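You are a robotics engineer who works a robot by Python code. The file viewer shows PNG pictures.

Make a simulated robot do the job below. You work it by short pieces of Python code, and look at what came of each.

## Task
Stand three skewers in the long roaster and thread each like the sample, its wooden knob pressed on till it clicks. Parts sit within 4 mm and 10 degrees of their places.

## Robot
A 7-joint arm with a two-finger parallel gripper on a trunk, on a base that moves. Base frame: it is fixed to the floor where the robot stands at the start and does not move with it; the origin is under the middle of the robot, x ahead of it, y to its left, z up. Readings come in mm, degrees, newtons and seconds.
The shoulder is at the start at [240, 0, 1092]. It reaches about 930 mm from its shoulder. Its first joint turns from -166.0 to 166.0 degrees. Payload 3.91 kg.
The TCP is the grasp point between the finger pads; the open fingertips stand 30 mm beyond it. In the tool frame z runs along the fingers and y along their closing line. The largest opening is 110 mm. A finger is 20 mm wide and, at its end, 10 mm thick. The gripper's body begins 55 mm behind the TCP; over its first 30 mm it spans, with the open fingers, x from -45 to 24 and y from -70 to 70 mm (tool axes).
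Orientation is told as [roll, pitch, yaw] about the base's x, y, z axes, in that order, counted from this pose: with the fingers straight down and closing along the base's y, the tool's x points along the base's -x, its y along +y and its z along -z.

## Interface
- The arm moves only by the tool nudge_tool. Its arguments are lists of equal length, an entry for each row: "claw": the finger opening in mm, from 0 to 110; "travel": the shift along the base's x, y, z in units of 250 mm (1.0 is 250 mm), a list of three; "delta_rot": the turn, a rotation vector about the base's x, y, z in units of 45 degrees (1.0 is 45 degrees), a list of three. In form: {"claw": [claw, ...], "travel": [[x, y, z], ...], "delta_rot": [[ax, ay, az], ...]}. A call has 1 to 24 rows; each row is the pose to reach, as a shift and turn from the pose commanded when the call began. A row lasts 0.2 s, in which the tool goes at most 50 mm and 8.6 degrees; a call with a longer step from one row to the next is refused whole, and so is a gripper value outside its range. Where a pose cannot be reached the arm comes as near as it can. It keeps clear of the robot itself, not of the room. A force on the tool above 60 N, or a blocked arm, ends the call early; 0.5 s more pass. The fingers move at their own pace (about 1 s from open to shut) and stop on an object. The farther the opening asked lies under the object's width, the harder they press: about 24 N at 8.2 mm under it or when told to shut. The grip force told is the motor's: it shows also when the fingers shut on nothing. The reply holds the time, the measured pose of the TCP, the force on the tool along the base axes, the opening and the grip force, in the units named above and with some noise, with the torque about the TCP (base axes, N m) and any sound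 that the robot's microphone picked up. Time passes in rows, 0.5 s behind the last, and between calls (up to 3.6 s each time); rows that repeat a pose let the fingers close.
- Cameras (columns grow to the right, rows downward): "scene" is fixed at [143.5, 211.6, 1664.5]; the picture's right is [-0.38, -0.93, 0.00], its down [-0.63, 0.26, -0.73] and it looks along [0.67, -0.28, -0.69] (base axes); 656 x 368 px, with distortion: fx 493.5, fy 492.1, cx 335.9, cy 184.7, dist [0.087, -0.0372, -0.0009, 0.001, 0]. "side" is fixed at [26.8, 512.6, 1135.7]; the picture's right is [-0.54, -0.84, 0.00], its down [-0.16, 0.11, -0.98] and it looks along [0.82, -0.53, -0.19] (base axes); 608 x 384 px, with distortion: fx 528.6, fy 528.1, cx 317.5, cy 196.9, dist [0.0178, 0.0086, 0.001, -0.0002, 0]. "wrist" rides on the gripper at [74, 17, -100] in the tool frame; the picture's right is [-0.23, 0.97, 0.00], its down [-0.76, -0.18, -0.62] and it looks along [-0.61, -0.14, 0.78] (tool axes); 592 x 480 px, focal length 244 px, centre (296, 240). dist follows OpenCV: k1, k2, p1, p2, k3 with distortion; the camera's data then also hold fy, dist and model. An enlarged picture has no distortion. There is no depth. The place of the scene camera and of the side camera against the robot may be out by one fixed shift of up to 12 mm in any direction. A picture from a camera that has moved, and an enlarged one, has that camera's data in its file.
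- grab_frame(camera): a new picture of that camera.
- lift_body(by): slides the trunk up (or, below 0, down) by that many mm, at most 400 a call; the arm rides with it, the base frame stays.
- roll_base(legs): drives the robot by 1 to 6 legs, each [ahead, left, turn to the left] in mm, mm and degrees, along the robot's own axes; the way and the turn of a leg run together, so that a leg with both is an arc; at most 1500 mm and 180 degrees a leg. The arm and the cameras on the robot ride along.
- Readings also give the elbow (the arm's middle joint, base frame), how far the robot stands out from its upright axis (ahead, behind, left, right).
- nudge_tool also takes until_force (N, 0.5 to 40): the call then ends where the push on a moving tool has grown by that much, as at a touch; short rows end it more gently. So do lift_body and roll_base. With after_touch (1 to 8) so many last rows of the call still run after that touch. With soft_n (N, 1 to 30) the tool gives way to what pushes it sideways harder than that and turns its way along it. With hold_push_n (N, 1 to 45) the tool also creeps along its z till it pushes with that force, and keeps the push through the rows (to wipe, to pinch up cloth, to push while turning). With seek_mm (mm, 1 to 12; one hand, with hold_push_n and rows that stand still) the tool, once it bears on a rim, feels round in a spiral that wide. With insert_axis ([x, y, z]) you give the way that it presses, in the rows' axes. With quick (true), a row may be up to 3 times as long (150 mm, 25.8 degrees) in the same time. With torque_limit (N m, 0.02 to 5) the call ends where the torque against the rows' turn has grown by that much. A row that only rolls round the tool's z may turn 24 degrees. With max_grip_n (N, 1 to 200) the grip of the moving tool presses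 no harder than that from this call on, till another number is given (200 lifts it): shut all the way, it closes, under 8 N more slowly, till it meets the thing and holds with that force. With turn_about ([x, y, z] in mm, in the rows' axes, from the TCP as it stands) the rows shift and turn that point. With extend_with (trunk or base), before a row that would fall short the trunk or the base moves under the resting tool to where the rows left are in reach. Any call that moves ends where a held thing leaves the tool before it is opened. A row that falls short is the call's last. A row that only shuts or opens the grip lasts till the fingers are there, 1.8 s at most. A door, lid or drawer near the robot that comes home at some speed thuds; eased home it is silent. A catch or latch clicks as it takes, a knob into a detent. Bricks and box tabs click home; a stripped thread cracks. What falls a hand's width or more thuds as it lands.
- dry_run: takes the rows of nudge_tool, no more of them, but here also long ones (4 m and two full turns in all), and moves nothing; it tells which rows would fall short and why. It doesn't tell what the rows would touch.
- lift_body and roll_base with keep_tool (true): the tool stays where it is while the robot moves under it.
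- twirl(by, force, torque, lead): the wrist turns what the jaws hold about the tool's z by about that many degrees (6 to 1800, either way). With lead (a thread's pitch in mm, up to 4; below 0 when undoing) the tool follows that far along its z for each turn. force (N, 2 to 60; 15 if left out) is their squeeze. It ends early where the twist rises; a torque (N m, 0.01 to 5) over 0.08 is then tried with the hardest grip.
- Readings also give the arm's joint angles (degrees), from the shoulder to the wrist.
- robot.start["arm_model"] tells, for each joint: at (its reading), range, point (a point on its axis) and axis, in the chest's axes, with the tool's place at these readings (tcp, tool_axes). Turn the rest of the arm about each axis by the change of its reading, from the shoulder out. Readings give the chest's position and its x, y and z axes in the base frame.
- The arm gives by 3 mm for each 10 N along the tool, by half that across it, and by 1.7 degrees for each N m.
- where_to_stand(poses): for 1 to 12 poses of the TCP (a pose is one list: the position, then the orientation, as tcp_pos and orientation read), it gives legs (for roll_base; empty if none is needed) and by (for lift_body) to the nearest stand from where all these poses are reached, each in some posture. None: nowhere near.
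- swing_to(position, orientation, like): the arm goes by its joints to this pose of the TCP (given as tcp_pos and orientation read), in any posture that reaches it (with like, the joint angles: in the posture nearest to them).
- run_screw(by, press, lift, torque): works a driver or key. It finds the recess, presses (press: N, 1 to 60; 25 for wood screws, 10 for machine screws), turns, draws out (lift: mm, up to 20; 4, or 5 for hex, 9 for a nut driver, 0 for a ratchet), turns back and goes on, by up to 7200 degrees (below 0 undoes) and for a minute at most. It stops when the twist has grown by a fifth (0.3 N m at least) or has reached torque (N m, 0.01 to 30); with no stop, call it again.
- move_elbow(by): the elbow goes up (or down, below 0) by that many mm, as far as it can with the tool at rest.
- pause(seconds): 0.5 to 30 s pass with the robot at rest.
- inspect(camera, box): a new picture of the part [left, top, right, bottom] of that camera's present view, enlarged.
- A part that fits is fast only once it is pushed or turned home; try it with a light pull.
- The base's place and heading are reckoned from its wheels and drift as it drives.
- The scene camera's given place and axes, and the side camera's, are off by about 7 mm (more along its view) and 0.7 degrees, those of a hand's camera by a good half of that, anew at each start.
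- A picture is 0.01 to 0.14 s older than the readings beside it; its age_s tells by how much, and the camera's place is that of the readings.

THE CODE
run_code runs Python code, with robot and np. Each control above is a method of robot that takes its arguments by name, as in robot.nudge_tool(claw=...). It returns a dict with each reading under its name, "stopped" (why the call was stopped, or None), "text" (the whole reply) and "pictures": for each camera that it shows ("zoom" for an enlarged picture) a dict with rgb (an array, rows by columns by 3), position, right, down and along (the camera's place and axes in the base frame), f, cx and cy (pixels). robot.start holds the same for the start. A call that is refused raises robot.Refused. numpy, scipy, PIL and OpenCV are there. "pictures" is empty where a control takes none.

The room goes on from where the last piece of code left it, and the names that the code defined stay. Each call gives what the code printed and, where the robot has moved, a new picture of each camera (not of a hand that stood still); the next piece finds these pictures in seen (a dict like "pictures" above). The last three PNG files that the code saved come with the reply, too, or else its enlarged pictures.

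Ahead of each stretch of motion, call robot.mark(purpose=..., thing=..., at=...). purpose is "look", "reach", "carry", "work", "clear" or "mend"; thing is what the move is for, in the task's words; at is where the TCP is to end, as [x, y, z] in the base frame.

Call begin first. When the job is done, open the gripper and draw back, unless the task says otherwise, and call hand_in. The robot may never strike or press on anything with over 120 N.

Request:
begin()

```text
The code runs in /workdir/runs/start0.
time: 0.0
tcp_pos: [449.6, -222.5, 1043.4]
orientation: [0.0, 0.0, -0.1]
ft_force: [-0.3, 0.1, -0.4]
wrist_torque: [-0.01, 0.0, 0.0]
width: 109.8
grip_force: 0.0
joint angles: [116.0, 99.8, -64.5, 134.5, -64.8, 100.6, -156.9]
elbow: [113.2, -332.2, 1169.3]
trunk travel left (down, up): [-607.0, 75.0]
robot x, y, heading: [0.4, -0.1, -0.0]
stands out: [497.0, 340.0, 340.0, 404.0]
chest position: [139.6, -0.8, 1092.7]
chest axes: [[1.0, 0.0, 0.0], [0.0, 1.0, 0.0], [0.0, 0.0, 1.0]]
at 0 s; pictures: scene, wrist, side
```

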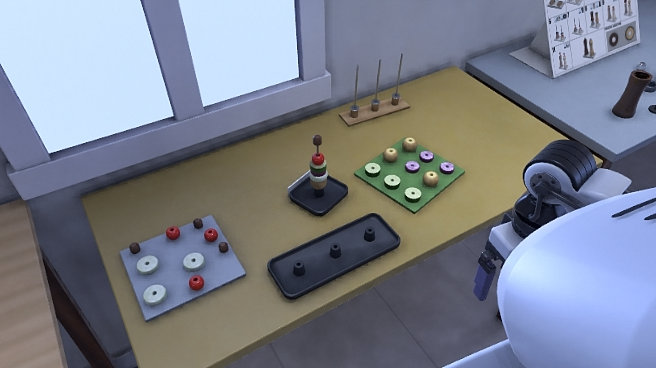

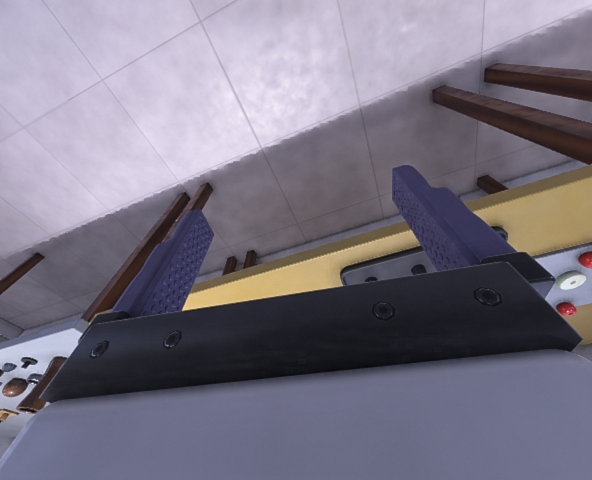

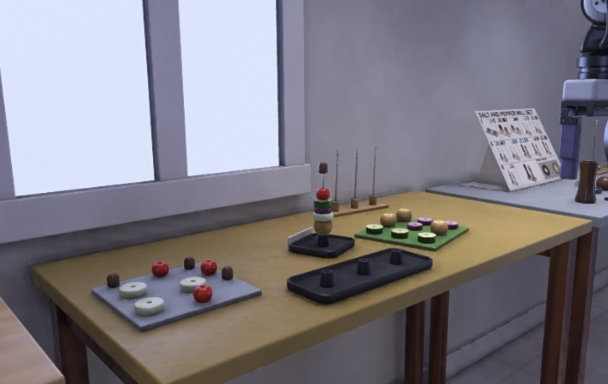

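```python
from PIL import Image
import cv2, json
print({k:v for k,v in robot.start.items() if k not in('pictures','text')})
for c,p in robot.start['pictures'].items():
    print(c,{k:v for k,v in p.items() if k!='rgb'})
def zoom(cam,box,name=None):
    r=robot.inspect(camera=cam,box=box)
    p=r['pictures']['zoom']
    if name: Image.fromarray(p['rgb']).save(name)
    return p
z1=zoom('scene',[275,120,365,225],'a.png')
z2=zoom('side',[275,145,365,265],'b.png')
z3=zoom('scene',[330,40,480,220],'c.png')
print({k:v for k,v in z1.items() if k!='rgb'}, z1['rgb'].shape)
```

```text
{'stopped': None, 'time': 0.0, 'tcp_pos': [449.6, -222.5, 1043.4], 'orientation': [0.0, 0.0, -0.1], 'ft_force': [-0.3, 0.1, -0.4], 'wrist_torque': [-0.01, 0.0, 0.0], 'width': 109.8, 'grip_force': 0.0, 'joint angles': [116.0, 99.8, -64.5, 134.5, -64.8, 100.6, -156.9], 'elbow': [113.2, -332.2, 1169.3], 'trunk travel left (down, up)': [-607.0, 75.0], 'robot x, y, heading': [0.4, -0.1, -0.0], 'stands out': [497.0, 340.0, 340.0, 404.0], 'chest position': [139.6, -0.8, 1092.7], 'chest axes': [[1.0, 0.0, 0.0], [0.0, 1.0, 0.0], [0.0, 0.0, 1.0]], 'arm_model': {'at': [116.0, 99.77, -64.53, 134.51, -64.83, 100.56, -156.91], 'range': [[-164.0, 164.0], [-66.0, 124.0], [-147.0, 147.0], [2.0, 147.0], [-164.0, 164.0], [-115.0, 115.0], [-172.0, 172.0]], 'point': [[100.0, 0.0, 100.0], [100.0, 0.0, 0.0], [53.3, -95.7, 18.3], [-25.8, -330.5, 76.0], [88.4, -316.6, 111.9], [309.8, -222.2, 156.8], [309.8, -222.2, 86.8]], 'axis': [[0.0, 0.0, -1.0], [-0.8988, 0.4384, 0.0], [-0.432, -0.8858, 0.1696], [-0.3194, 0.3262, 0.8897], [0.9043, 0.3855, 0.1833], [-0.3921, 0.9199, 0.0], [0.0, 0.0, -1.0]], 'slides': [False, False, False, False, False, False, False], 'tcp': [309.8, -222.2, -48.2], 'tool_axes': [[-1.0, 0.0, 0.0], [0.0, 1.0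, 0.0], [0.0, 0.0, -1.0]]}}
scene {'position': array([ 143.5,  211.6, 1664.5]), 'right': array([-0.3795, -0.9252,  0.    ]), 'down': array([-0.6337,  0.2599, -0.7286]), 'along': array([ 0.6741, -0.2765, -0.685 ]), 'f': 493.5, 'cx': 335.9, 'cy': 184.7, 'fy': 492.1, 'dist': array([ 0.087 , -0.0372, -0.0009,  0.001 ,  0.    ]), 'model': 'radial', 'age_s': 0.093}
wrist {'position': array([ 375.7, -206.2, 1145.2]), 'right': array([2.268e-01, 9.740e-01, 5.000e-04]), 'down': array([ 0.7616, -0.1777,  0.6232]), 'along': array([ 0.607 , -0.1409, -0.782 ]), 'f': 243.5, 'cx': 296.0, 'cy': 240.0, 'age_s': 0.092}
side {'position': array([  26.8,  512.6, 1135.7]), 'right': array([-0.5427, -0.84  ,  0.    ]), 'down': array([-0.1632,  0.1055, -0.9809]), 'along': array([ 0.8239, -0.5323, -0.1943]), 'f': 528.6, 'cx': 317.5, 'cy': 196.9, 'fy': 528.1, 'dist': array([ 0.0178,  0.0086,  0.001 , -0.0002,  0.    ]), 'model': 'radial', 'age_s': 0.062}
{'position': array([ 143.5,  211.6, 1664.5]), 'right': array([-0.3795, -0.9252,  0.    ]), 'down': array([-0.6337,  0.2599, -0.7286]), 'along': array([ 0.6741, -0.2765, -0.685 ]), 'f': 1750.5, 'cx': 384.3, 'cy': 229.5, 'age_s': 0.093} (373, 656, 3)
at 0 s; pictures: a.png, b.png, c.png
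```

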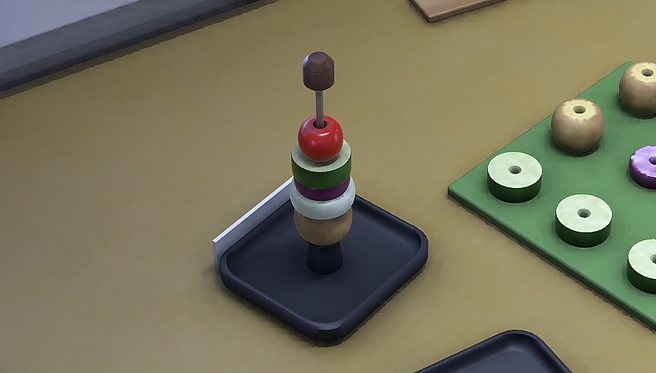

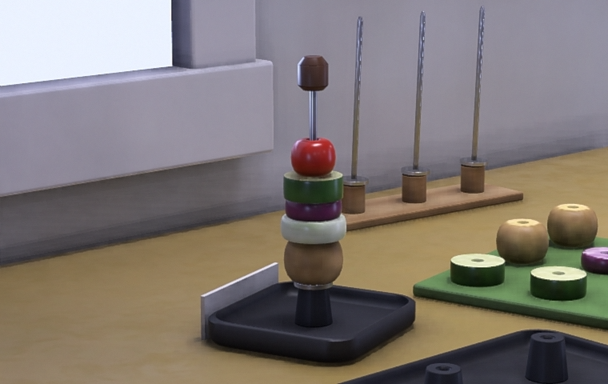

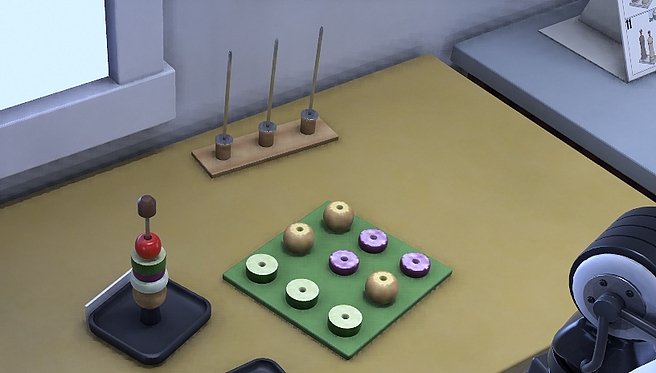

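```python
Z={}
def zs(key,cam,box,scale=1.6):
    p=zoom(cam,box)
    Z[key]=p
    im=Image.fromarray(p['rgb']); im=im.resize((int(im.width*scale),int(im.height*scale)),Image.LANCZOS); im.save(key+'.png')
    print(key,p['rgb'].shape,p['f'],p['cx'],p['cy'])
zs('sc_grey','scene',[110,210,260,325],2)
zs('si_grey','side',[85,245,270,335],2)
zs('sc_roast','scene',[260,205,410,305],2)
```

```text
sc_grey (373, 656, 3) 1606.6 812.8 -81.6
si_grey (384, 608, 3) 1745.9 764.6 -114.8
sc_roast (373, 656, 3) 1843.7 331.4 -75.9
at 0 s; pictures: sc_grey.png, si_grey.png, sc_roast.png
```

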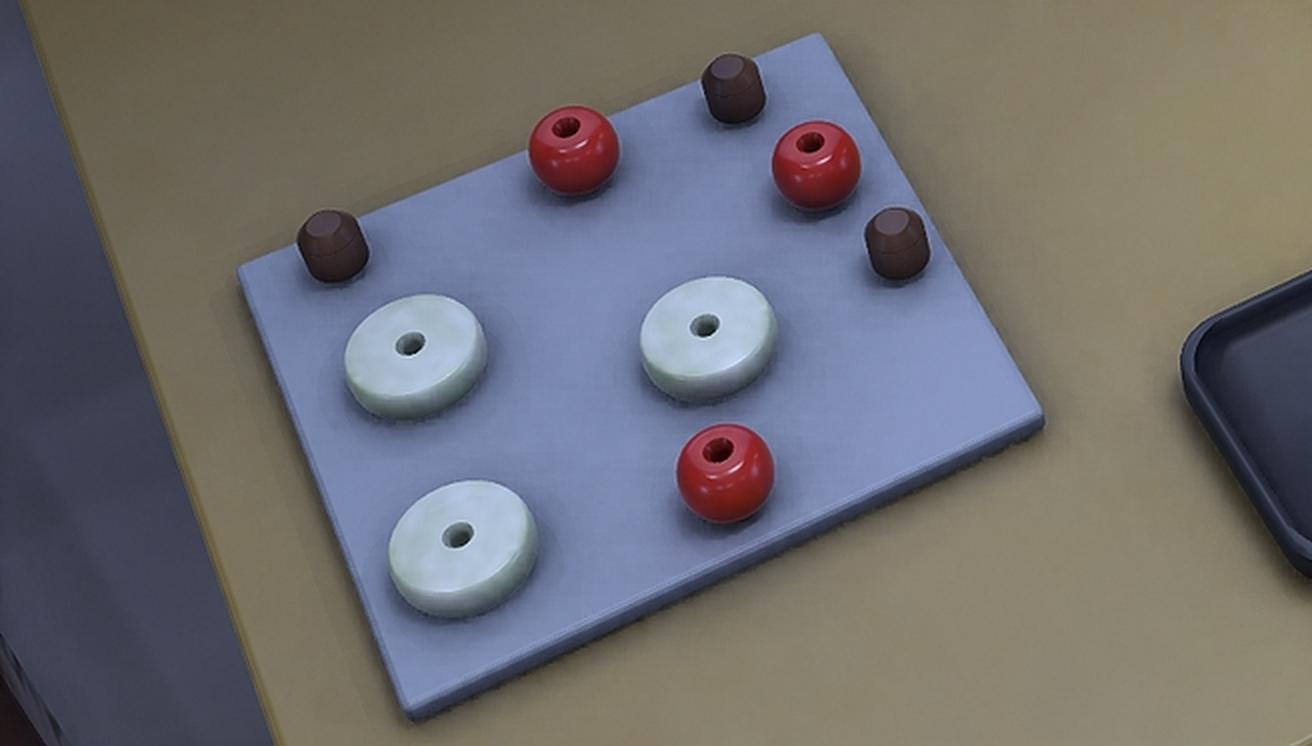

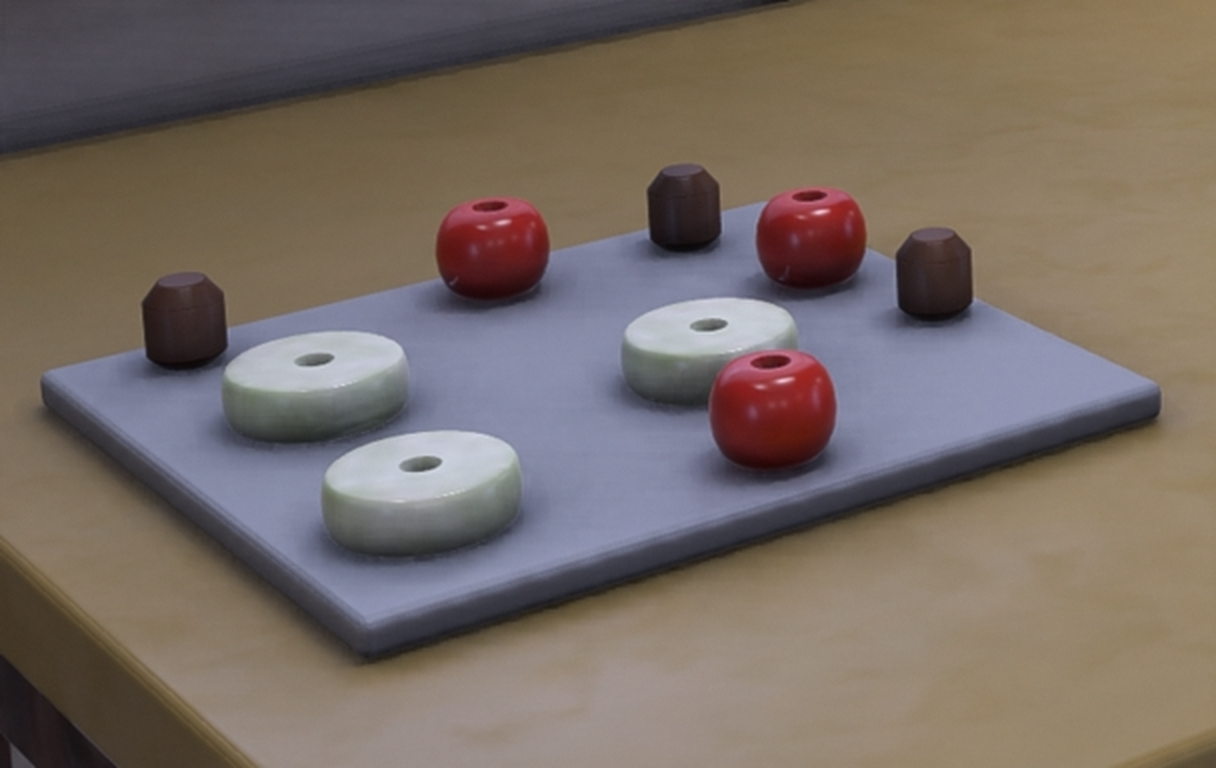

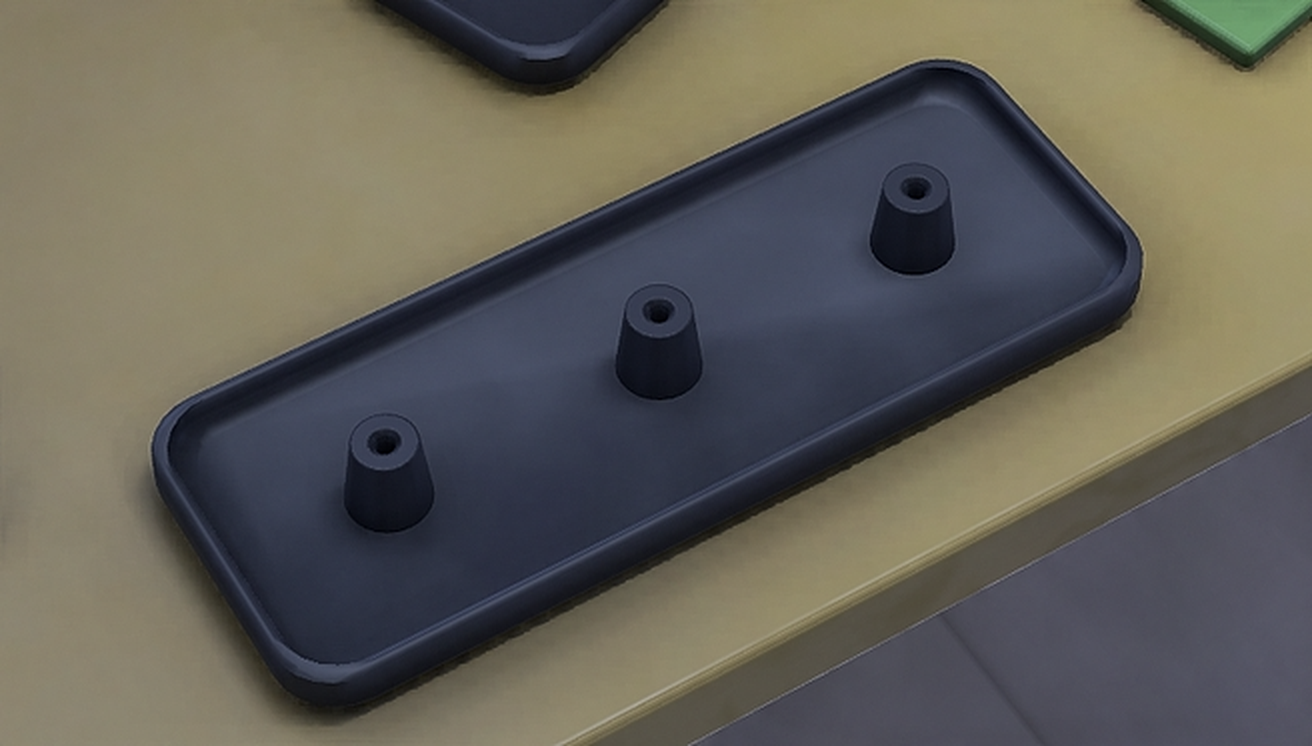

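```python
zs('sc_rack','scene',[335,48,425,130],2)
zs('si_rack','side',[315,140,400,222],2)
zs('si_roast','side',[280,240,440,312],2)
```

```text
sc_rack (373, 656, 3) 2259.1 127.2 622.9
si_rack (384, 608, 3) 2474.2 116.8 266.5
si_roast (384, 608, 3) 2009.8 142.5 -108.6
at 0 s; pictures: sc_rack.png, si_rack.png, si_roast.png
```

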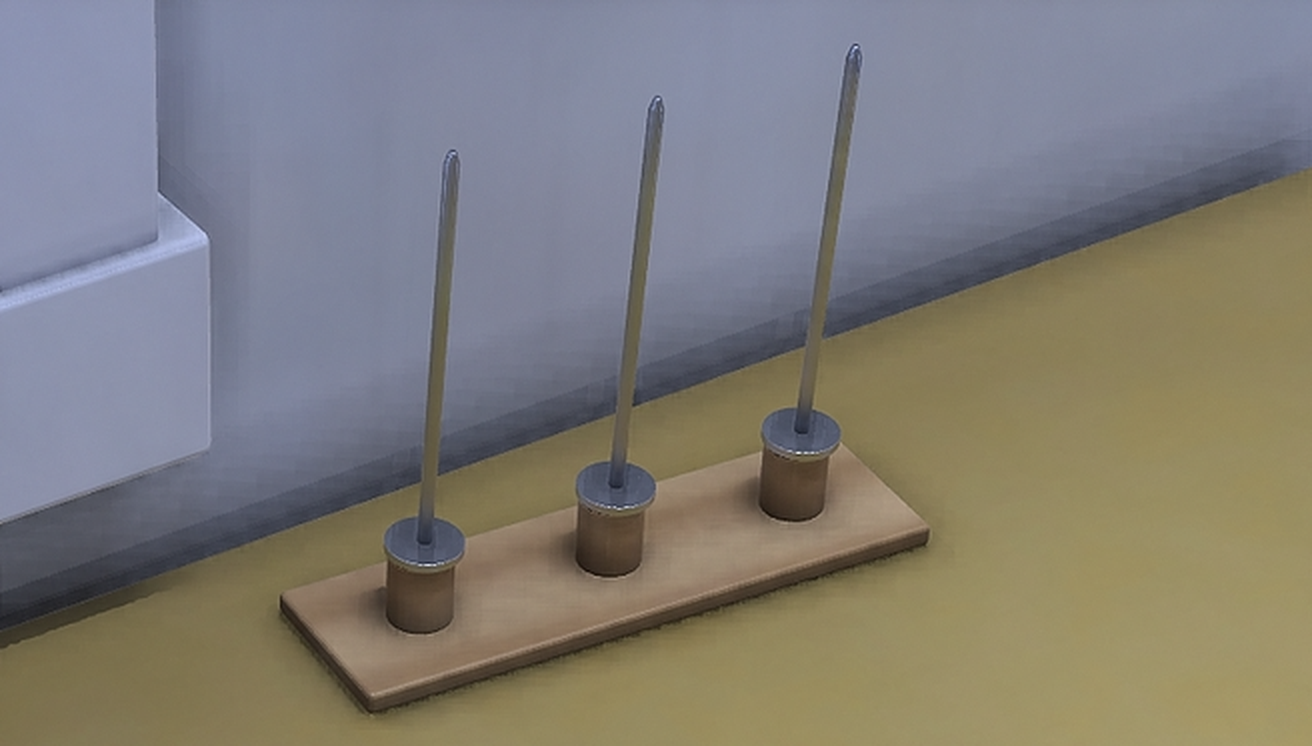

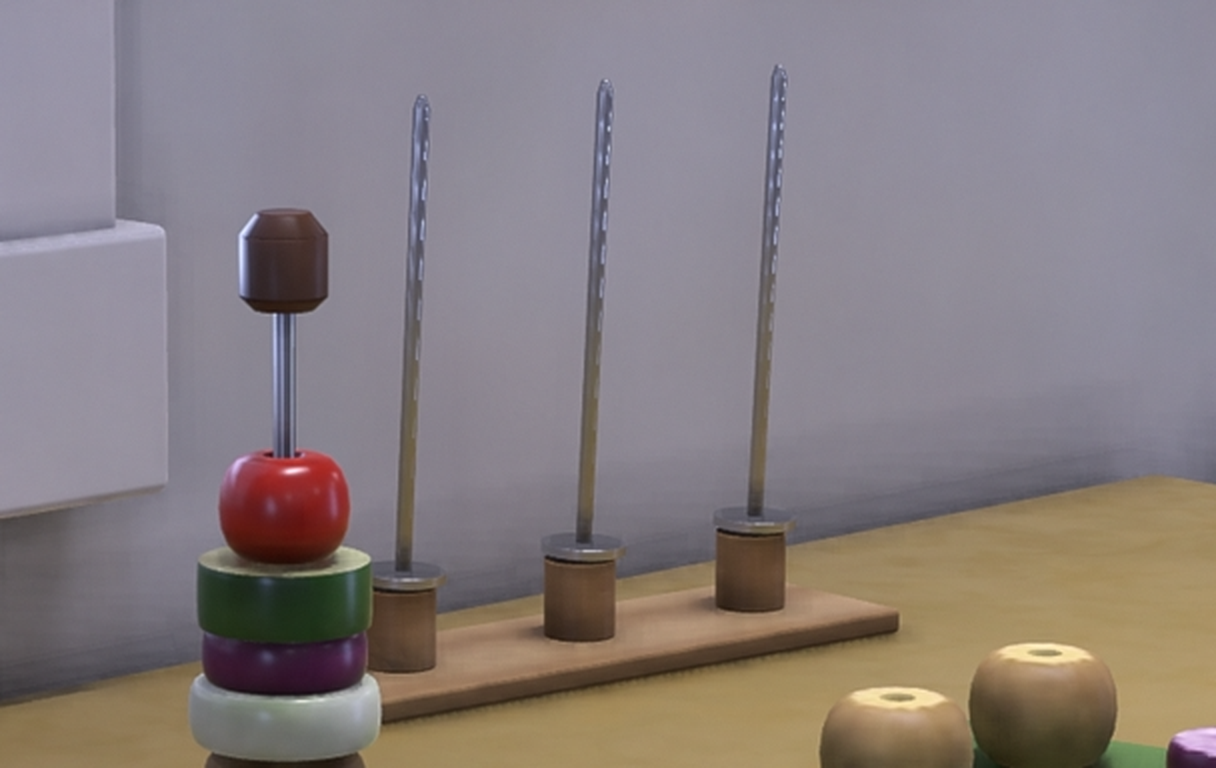

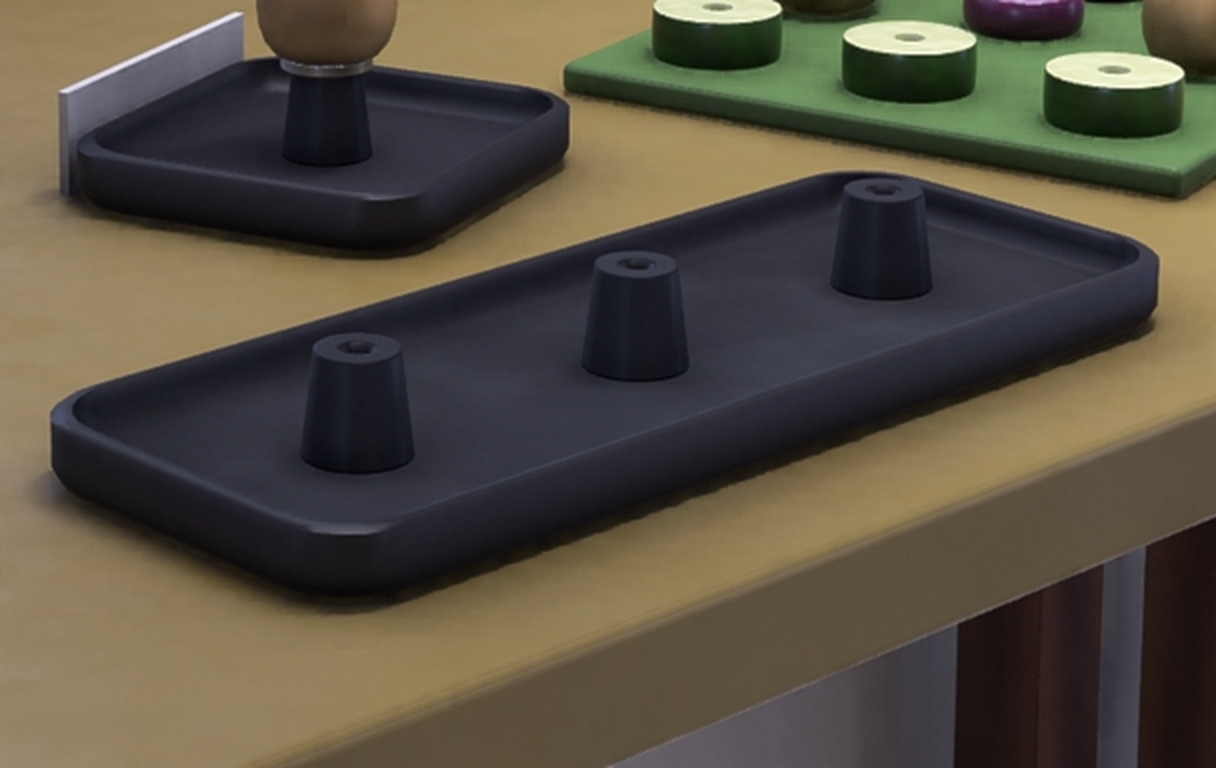

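```python
zs('sc_green','scene',[350,132,470,215],2)
zs('si_green','side',[350,195,475,255],2)
zs('si_samp','side',[280,158,365,260],2)
```

```text
sc_green (373, 656, 3) 2215.4 -2.7 236.7
si_green (384, 608, 3) 2576.8 -158.6 54.9
si_samp (384, 608, 3) 1989.1 285.1 146.4
at 0 s; pictures: sc_green.png, si_green.png, si_samp.png
```

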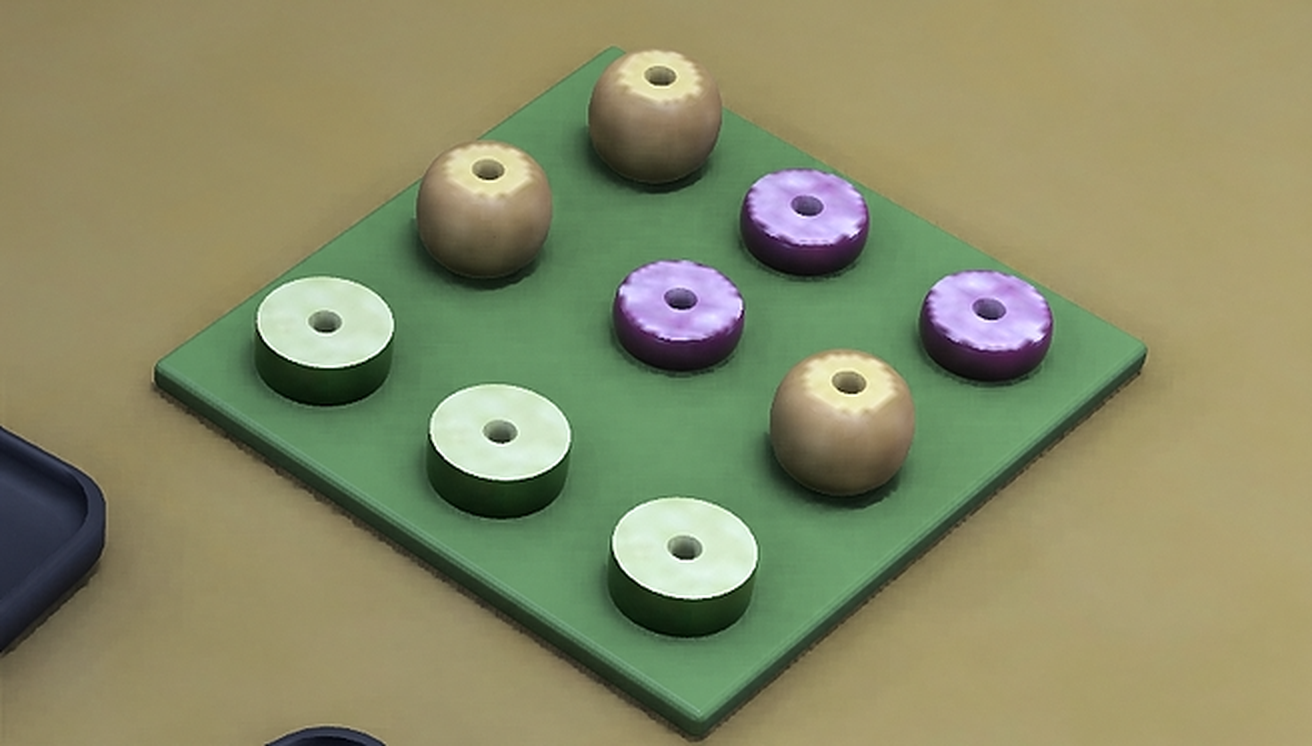

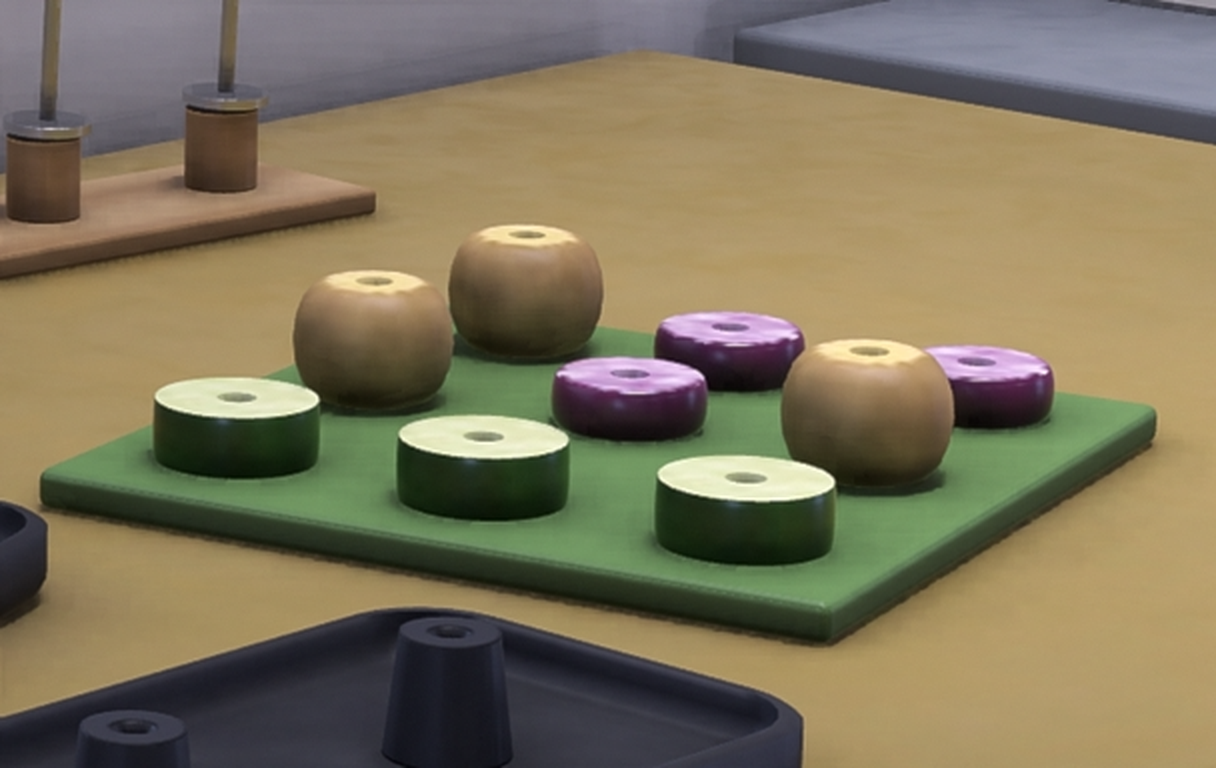

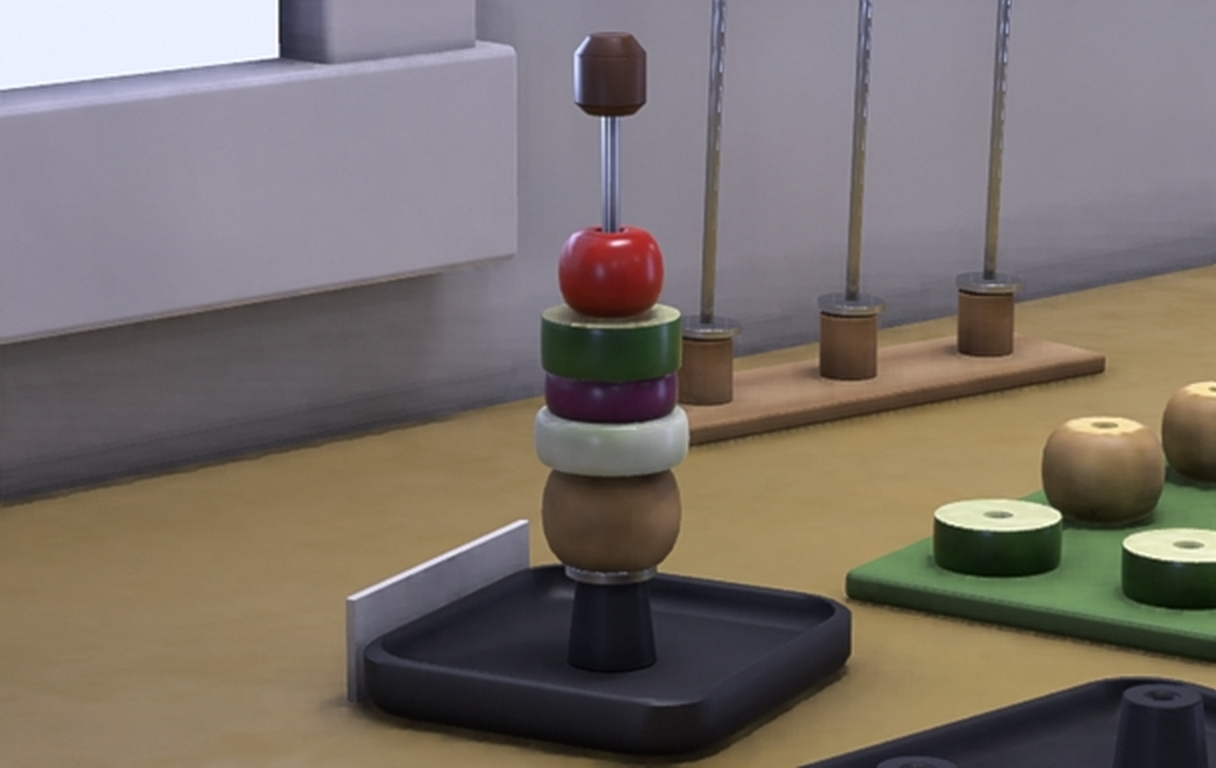

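```python
def ray(p,u,v):
    d=p['along']+p['right']*(u-p['cx'])/p['f']+p['down']*(v-p['cy'])/p['f']
    return np.array(p['position'],float), d/np.linalg.norm(d)
def tri(rays):
    A=np.zeros((3,3));b=np.zeros(3)
    for o,d in rays:
        M=np.eye(3)-np.outer(d,d);A+=M;b+=M@o
    x=np.linalg.solve(A,b)
    return x,[np.linalg.norm(np.cross(x-o,d)) for o,d in rays]
def r2(key,u,v,s=2): return ray(Z[key],(u+0.5)/s-0.5,(v+0.5)/s-0.5)
OBS={
'W1':(('sc_grey',458,535),('si_grey',421,464)),
'W2':(('sc_grey',410,343),('si_grey',314,359)),
'W3':(('sc_grey',705,325),('si_grey',709,325)),
'T1':(('sc_grey',718,450),('si_grey',770,361)),
'T2':(('sc_grey',566,127),('si_grey',490,206)),
'T3':(('sc_grey',810,143),('si_grey',810,195)),
'K1':(('sc_grey',324,224),('si_grey',181,278)),
'K2':(('sc_grey',728,67),('si_grey',683,170)),
'K3':(('sc_grey',894,221),('si_grey',934,234)),
'H1':(('sc_roast',383,441),('si_roast',358,347)),
'H2':(('sc_roast',658,311),('si_roast',637,263)),
'H3':(('sc_roast',916,188),('si_roast',883,189)),
'S1t':(('sc_rack',452,151),('si_rack',422,96)),
'S2t':(('sc_rack',657,97),('si_rack',606,80)),
'S3t':(('sc_rack',855,45),('si_rack',780,66)),
'S1c':(('sc_rack',425,540),('si_rack',403,570)),
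'S2c':(('sc_rack',616,484),('si_rack',584,542)),
'S3c':(('sc_rack',802,430),('si_rack',755,515)),
'C1':(('sc_green',324,321),('si_green',236,397)),
'C2':(('sc_green',500,431),('si_green',483,436)),
'C3':(('sc_green',685,547),('si_green',746,477)),
'P1':(('sc_green',488,169),('si_green',374,281)),
'P2':(('sc_green',660,75),('si_green',527,234)),
'P3':(('sc_green',849,382),('si_green',869,351)),
'O1':(('sc_green',680,298),('si_green',630,373)),
'O2':(('sc_green',807,205),('si_green',729,327)),
'O3':(('sc_green',989,308),('si_green',977,361)),
'gb1':(('sc_grey',411,708),('si_grey',367,628)),
'gb2':(('sc_grey',1043,413),('si_grey',1160,385)),
'gb3':(('sc_grey',238,269),('si_grey',42,375)),
'nb1':(('sc_green',156,367),('si_green',41,472)),
'nb2':(('sc_green',699,720),('si_green',830,609)),
'nb3':(('sc_green',1146,347),('si_green',1156,407)),
}
P0={}
for k,(a,b) in OBS.items():
    x,e=tri([r2(*a),r2(*b)]);P0[k]=x
    print(k,x.round(1),np.round(e,1))
x,e=tri([ray(z1,318,56),r2('si_samp',610,36)]);print('sample top',x,e)
zs('si_hand','side',[520,0,608,200],2)
zs('sc_hand','scene',[450,130,640,320],2)
```

```text
W1 [810.5 320.7 823.7] [7.7 7.7]
W2 [892.  324.8 824.4] [7.9 7.9]
W3 [861.3 234.1 825.1] [8.7 8.7]
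T1 [802.  239.5 835.2] [8.4 8.4]
T2 [956.  261.7 835.7] [8.7 8.7]
T3 [915.2 185.7 836.8] [9.3 9.3]
K1 [946.6 344.1 833.1] [7.6 7.6]
K2 [963.7 204.8 834.3] [9.2 9.2]
K3 [872.7 167.2 834.1] [9.2 9.2]
H1 [754.9  34.8 836.5] [10.8 10.8]
H2 [767.3 -53.7 837.6] [11.5 11.5]
H3 [ 780.5 -142.3  838.2] [12.1 12.1]
S1t [1211.  -302.2  985.8] [13.8 13.8]
S2t [1215.3 -371.6  986.2] [14.3 14.3]
S3t [1220.2 -441.3  986.2] [15. 15.]
S1c [1219.  -301.6  843.9] [14.3 14.3]
S2c [1223.2 -371.   844.3] [14.9 14.9]
S3c [1227.4 -440.5  844.7] [15.3 15.3]
C1 [ 974.1 -242.8  831. ] [13.4 13.4]
C2 [ 913.9 -267.9  831. ] [13.4 13.4]
C3 [ 853.4 -292.7  831.2] [13.6 13.6]
P1 [1000.2 -307.2  846.5] [13.8 13.8]
P2 [1018.8 -374.1  847.1] [14.4 14.4]
P3 [ 879.7 -356.7  846.6] [14.1 14.1]
O1 [ 944.8 -342.1  829.7] [14.2 14.2]
O2 [ 967.1 -396.6  829.6] [14.5 14.5]
O3 [ 906.4 -421.3  830. ] [14.8 14.8]
gb1 [767.  345.1 806. ] [7.1 7.1]
gb2 [794.8 139.7 810.8] [9.4 9.4]
gb3 [961.1 377.3 808.7] [7.6 7.6]
nb1 [ 991.4 -198.3  814.8] [12.8 12.8]
nb2 [ 808.4 -274.4  814.5] [13.9 13.9]
nb3 [ 886.8 -464.1  816.5] [15.2 15.2]
sample top [954.43471621 -87.42218738 994.14896705] [np.float64(11.114713538490358), np.float64(11.114713538490596)]
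si_hand (384, 608, 3) 1018.7 -2.7 378.1
sc_hand (373, 656, 3) 974.5 7.1 107.5
at 0 s; pictures: si_hand.png, sc_hand.png
```

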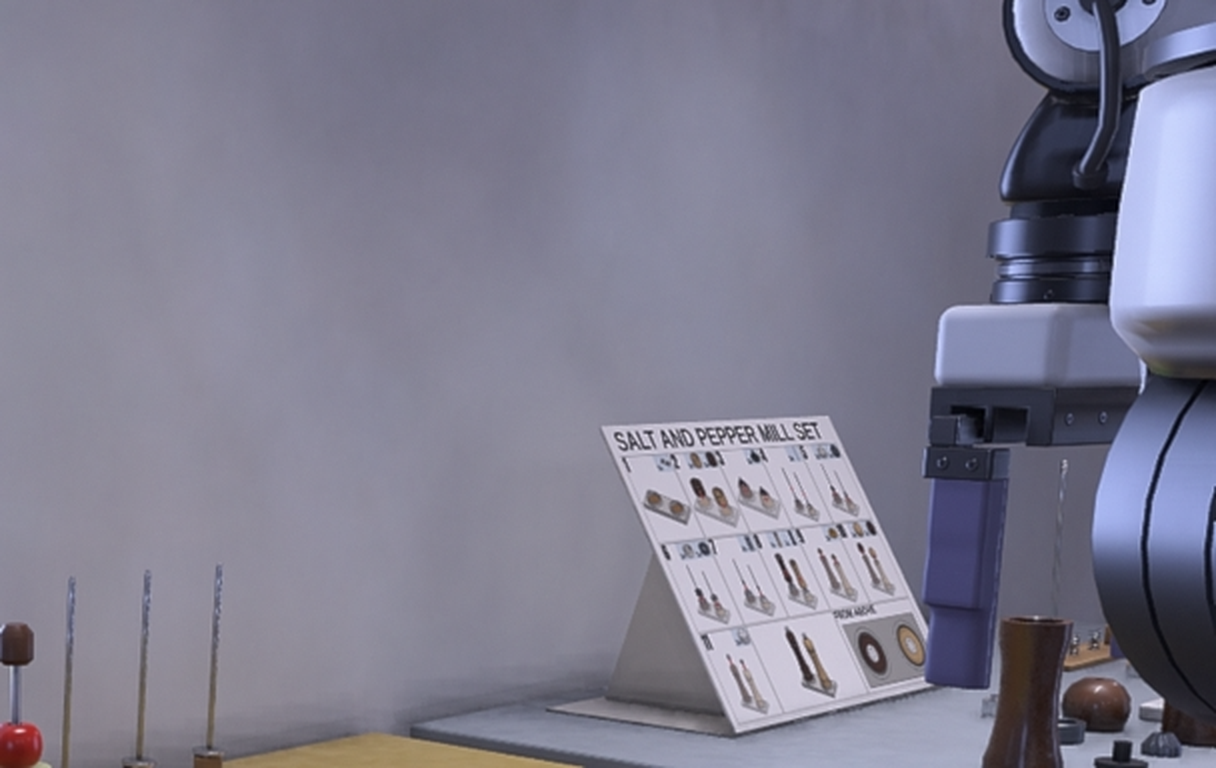

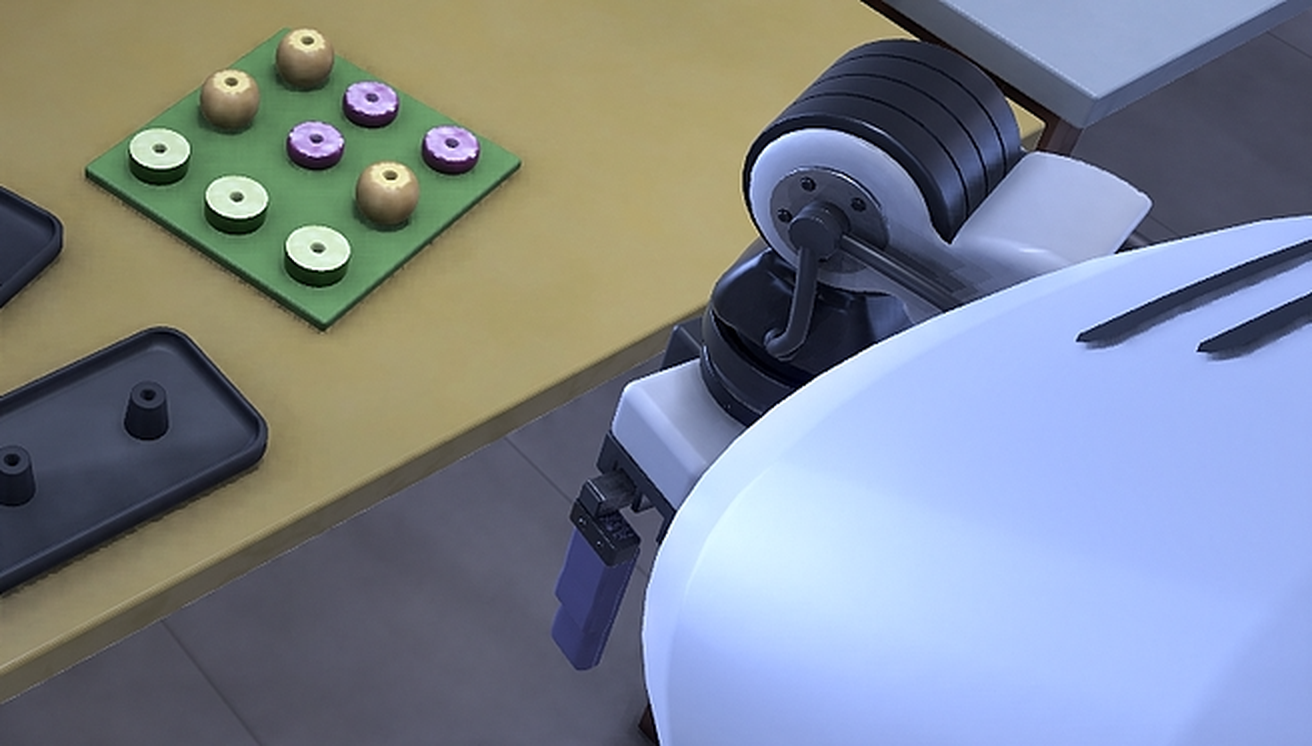

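```python
from scipy.optimize import least_squares
from scipy.spatial.transform import Rotation as Rot
def camR(p): return np.array([p['right'],p['down'],p['along']],float)  # rows
def proj(p,X,corr=None):
    R=camR(p);o=np.array(p['position'],float)
    if corr is not None:
        R=R@Rot.from_rotvec(np.radians(corr[3:6])).as_matrix().T; o=o+corr[:3]
    c=R@(np.asarray(X)-o)
    return np.array([p['cx']+p['f']*c[0]/c[2],p['cy']+p['f']*c[1]/c[2]])
zs('si_fing','side',[570,140,608,190],2)
zs('sc_fing','scene',[462,255,522,310],2)
```

```text
si_fing (384, 608, 3) 4071.4 -1776.7 437.8
sc_fing (373, 656, 3) 3362.1 -722.3 -474.6
at 0 s; pictures: si_fing.png, sc_fing.png
```

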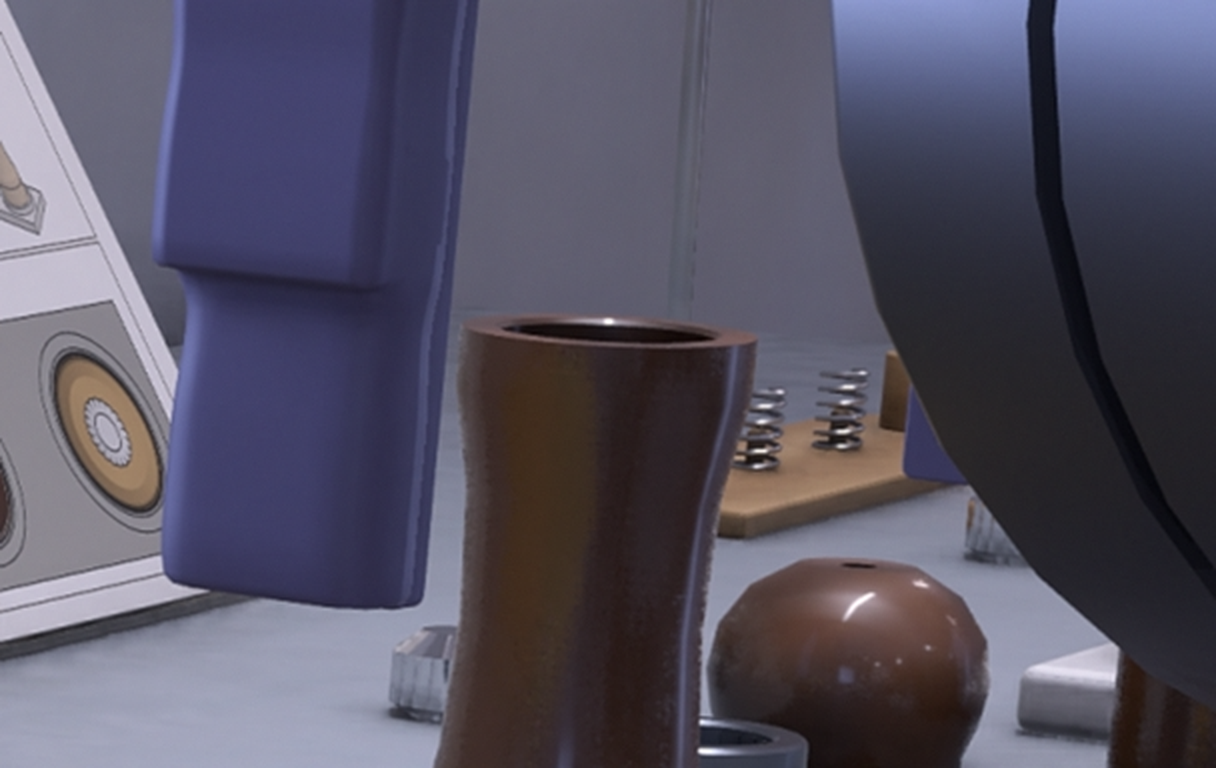

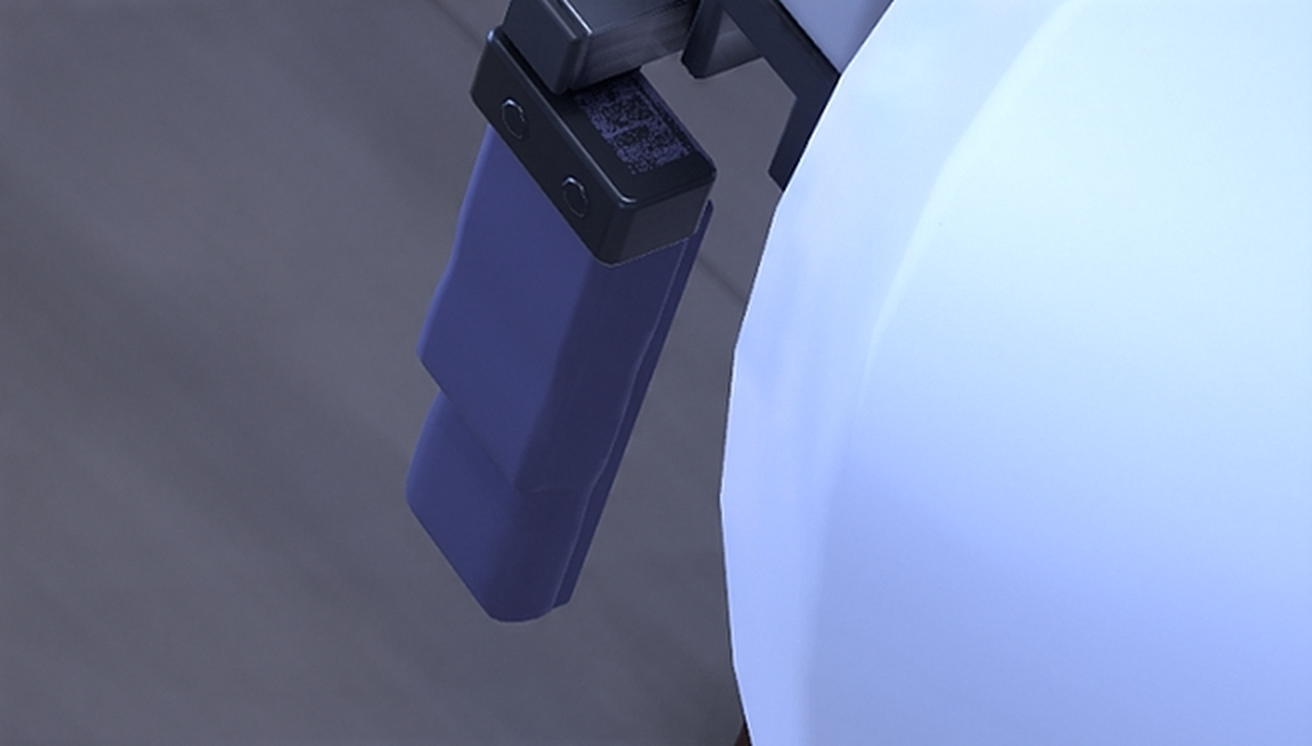

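```python
def uv(u,v,s=2): return np.array([(u+0.5)/s-0.5,(v+0.5)/s-0.5])
keys=list(OBS)
groups={}
for k in keys:
    g=k[:2] if k[:2] in('gb','nb') else (k[0]+k[2:] )
    groups.setdefault(g,[]).append(k)
FIX=[('si_fing',420,603,[439.6,-167.6,1013.4]),('sc_fing',568,603,[439.6,-167.6,1013.4]),('si_fing',904,476,[459.6,-277.4,1013.4])]
def res(x):
    cs={'sc':x[:6],'si':x[6:12]};P=x[12:].reshape(-1,3);r=[]
    for k,X in zip(keys,P):
        w=0.3 if k[:2] in('gb','nb') else 1
        for (key,u,v) in OBS[k]:
            r+=list(w*(proj(Z[key],X,cs[key[:2]])-uv(u,v))/0.6)
    for g,ks in groups.items():
        z=np.array([P[keys.index(k)][2] for k in ks]); r+=list((z-z.mean())/(1.0 if g in('gb','nb') else 0.3))
    # boards same thickness -> ring heights consistent not assumed
    for key,u,v,X in FIX: r+=list((proj(Z[key],X,cs[key[:2]])-uv(u,v))/8)
    for c in cs.values(): r+=list(c[:3]/7)+list(c[3:]/0.5)
    return np.array(r)
x0=np.r_[np.zeros(12),np.concatenate([P0[k] for k in keys])]
s=least_squares(res,x0)
print(s.cost,s.x[:12].round(2))
cov=np.linalg.inv(s.jac.T@s.jac);sd=np.sqrt(np.diag(cov))
CC={'sc':s.x[:6],'si':s.x[6:12]}
P1={k:s.x[12+3*i:15+3*i] for i,k in enumerate(keys)}
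for i,k in enumerate(keys): print(k,P1[k].round(1),sd[12+3*i:15+3*i].round(1))
def cray(p,u,v,corr):
    o,d=ray(p,u,v); return o+corr[:3],Rot.from_rotvec(np.radians(corr[3:6])).apply(d)
def onz(r,z): o,d=r; return o+d*(z-o[2])/d[2]
def c2(key,u,v): return cray(Z[key],*uv(u,v),CC[key[:2]])
zt=P1['gb1'][2]-8
for key,u,v in[('sc_roast',560,744),('sc_roast',1310,362),('sc_rack',0,650),('sc_rack',1310,172),('sc_grey',272,744),('sc_grey',22,0)]:
    print('edge',onz(c2(key,u,v),zt).round())
print('sample',tri([cray(z1,318,56,CC['sc']),c2('si_samp',610,36)]))
```

```text
6.968231469064437 [-10.55  -4.97   1.23   0.26   0.47  -0.39   3.67  -1.32  -4.73   0.15
  -0.08   0.27]
W1 [797.2 321.4 822.6] [5.  3.7 2.5]
W2 [878.7 325.2 822.6] [5.6 3.9 2.6]
W3 [849.  235.2 822.6] [5.2 3.5 2.5]
T1 [789.9 240.7 832.9] [4.7 3.3 2.4]
T2 [943.5 262.3 832.8] [6.  3.8 2.5]
T3 [904.  186.6 832.9] [5.5 3.5 2.5]
K1 [933.7 344.2 830.8] [6.1 4.1 2.6]
K2 [951.9 205.6 830.7] [6.  3.7 2.5]
K3 [861.4 168.4 830.7] [5.1 3.3 2.5]
H1 [745.1  36.3 832.2] [3.9 2.8 2.3]
H2 [758.4 -52.4 832.3] [3.9 2.9 2.2]
H3 [ 772.2 -141.2  832.2] [4.  3.2 2.3]
S1t [1206.3 -304.5  976.2] [8.5 6.  2.3]
S2t [1210.9 -374.3  976.3] [8.7 6.5 2.3]
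S3t [1215.5 -444.   976.2] [8.9 7.1 2.3]
S1c [1210.9 -301.7  835.7] [9.  6.2 2.9]
S2c [1215.4 -371.3  835.7] [9.1 6.7 2.9]
S3c [1219.8 -441.   835.7] [9.3 7.2 2.9]
C1 [ 965.9 -242.4  823.9] [5.9 4.5 2.5]
C2 [ 905.8 -267.4  823.9] [5.3 4.4 2.5]
C3 [ 845.7 -292.3  824. ] [4.8 4.2 2.4]
P1 [ 992.5 -307.1  838.9] [6.2 5.  2.5]
P2 [1011.4 -374.4  839. ] [6.5 5.5 2.5]
P3 [ 872.4 -356.8  838.9] [5.1 4.7 2.4]
O1 [ 937.1 -342.   822.1] [5.8 5.  2.6]
O2 [ 959.2 -396.4  822. ] [6.1 5.4 2.6]
O3 [ 899.1 -421.4  822.1] [5.5 5.3 2.6]
gb1 [752.2 346.  806.7] [5.  3.7 2.8]
gb2 [784.  141.2 807.3] [4.8 3.2 2.8]
gb3 [947.2 377.1 807.2] [6.7 4.3 2.9]
nb1 [ 982.6 -197.5  808.2] [6.4 4.6 2.8]
nb2 [ 800.1 -273.5  808.1] [4.6 4.2 2.7]
nb3 [ 879.5 -464.4  808.4] [5.6 5.8 2.8]
edge [655.  20. 799.]
edge [ 691. -234.  799.]
edge [1256. -173.  799.]
edge [1346. -721.  799.]
edge [762. 387. 799.]
edge [1118.  440.  799.]
sample (array([948.87917963, -88.61565086, 986.0851847 ]), [np.float64(0.2048565713187673), np.float64(0.20485657131891066)])
at 0 s; pictures: none, as the robot has not moved
```

```python
def wid(key,px,X):
    p=Z[key];c=camR(p)@(X-p['position']-CC[key[:2]][:3]);d=c[2]
    return px/2/p['f']*d/np.sqrt(1+(c[0]/c[2])**2)
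print('W',wid('si_grey',200,P1['W1']),wid('si_grey',187,P1['W2']),wid('si_grey',177,P1['W3']),'hole',wid('si_grey',42,P1['W1']))
print('T',wid('si_grey',127,P1['T1']),'hole',wid('si_grey',39,P1['T1']))
print('K',wid('si_grey',85,P1['K1']))
print('C',wid('si_green',179,P1['C3']),'hole',wid('si_green',43,P1['C3']))
print('P',wid('si_green',173,P1['P3']),'hole',wid('si_green',40,P1['P3']))
print('O',wid('si_green',155,P1['O1']))
print('rod',wid('si_rack',17,P1['S2c']),'collar',wid('si_rack',84,P1['S2c']),'samp rod',wid('si_rack',23,np.array([949,-88,950.])))
print('socket top',wid('sc_roast',70,P1['H2']),'hole',wid('sc_roast',31,P1['H2']))
def Rtool(tilt,yaw):
    # fingers lean toward heading yaw by tilt, camera on top
    R=np.array([[1,0,0],[0,-1,0],[0,0,-1.]]).T
    return Rot.from_euler('z',yaw,degrees=True).as_matrix()@Rot.from_euler('y',-tilt,degrees=True).as_matrix()@R
RD=np.diag([-1,1,-1.])
def R2o(R): return Rot.from_matrix(R@RD.T).as_euler('xyz',degrees=True)
def o2R(o): return Rot.from_euler('xyz',o,degrees=True).as_matrix()@RD
print(Rtool(30,0).round(2),R2o(Rtool(30,0)))
for tl in (0,30,45,60):
  poses=[[1210,-444,970]+list(R2o(Rtool(tl,-20))),[1206,-304,970]+list(R2o(Rtool(tl,-10))),[745,36,970]+list(R2o(Rtool(tl,0))),[772,-141,970]+list(R2o(Rtool(tl,0))),[925,340,840]+list(R2o(Rtool(30,30))),[1000,-374,845]+list(R2o(Rtool(30,-20)))]
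  r=robot.where_to_stand(poses=[[float(a) for a in p] for p in poses]);print(tl,r['text'])
```

```text
W 43.19511526368756 43.3013761512691 43.42826097671952 hole 9.07097420537439
T 29.379001368759653 hole 9.021898058123043
K 20.1991129182567
C 39.47209668117422 hole 9.482123783745763
P 39.713300352694375 hole 9.182265977501588
O 37.34327159418989
rod 5.153964547544991 collar 25.46664835257525 samp rod 5.16355115015564
socket top 20.20189759012642 hole 8.946554647055988
[[ 0.87  0.    0.5 ]
 [ 0.   -1.    0.  ]
 [ 0.5   0.   -0.87]] [  0.  30. 180.]
0 legs: [[450.0, -225.0, 0.0]]
by: -200.0
30 legs: [[375.0, -225.0, 0.0]]
by: -200.0
45 legs: [[300.0, -300.0, 0.0]]
by: -200.0
60 legs: [[300.0, -225.0, 0.0]]
by: -300.0
at 0 s; pictures: scene, wrist, side
```

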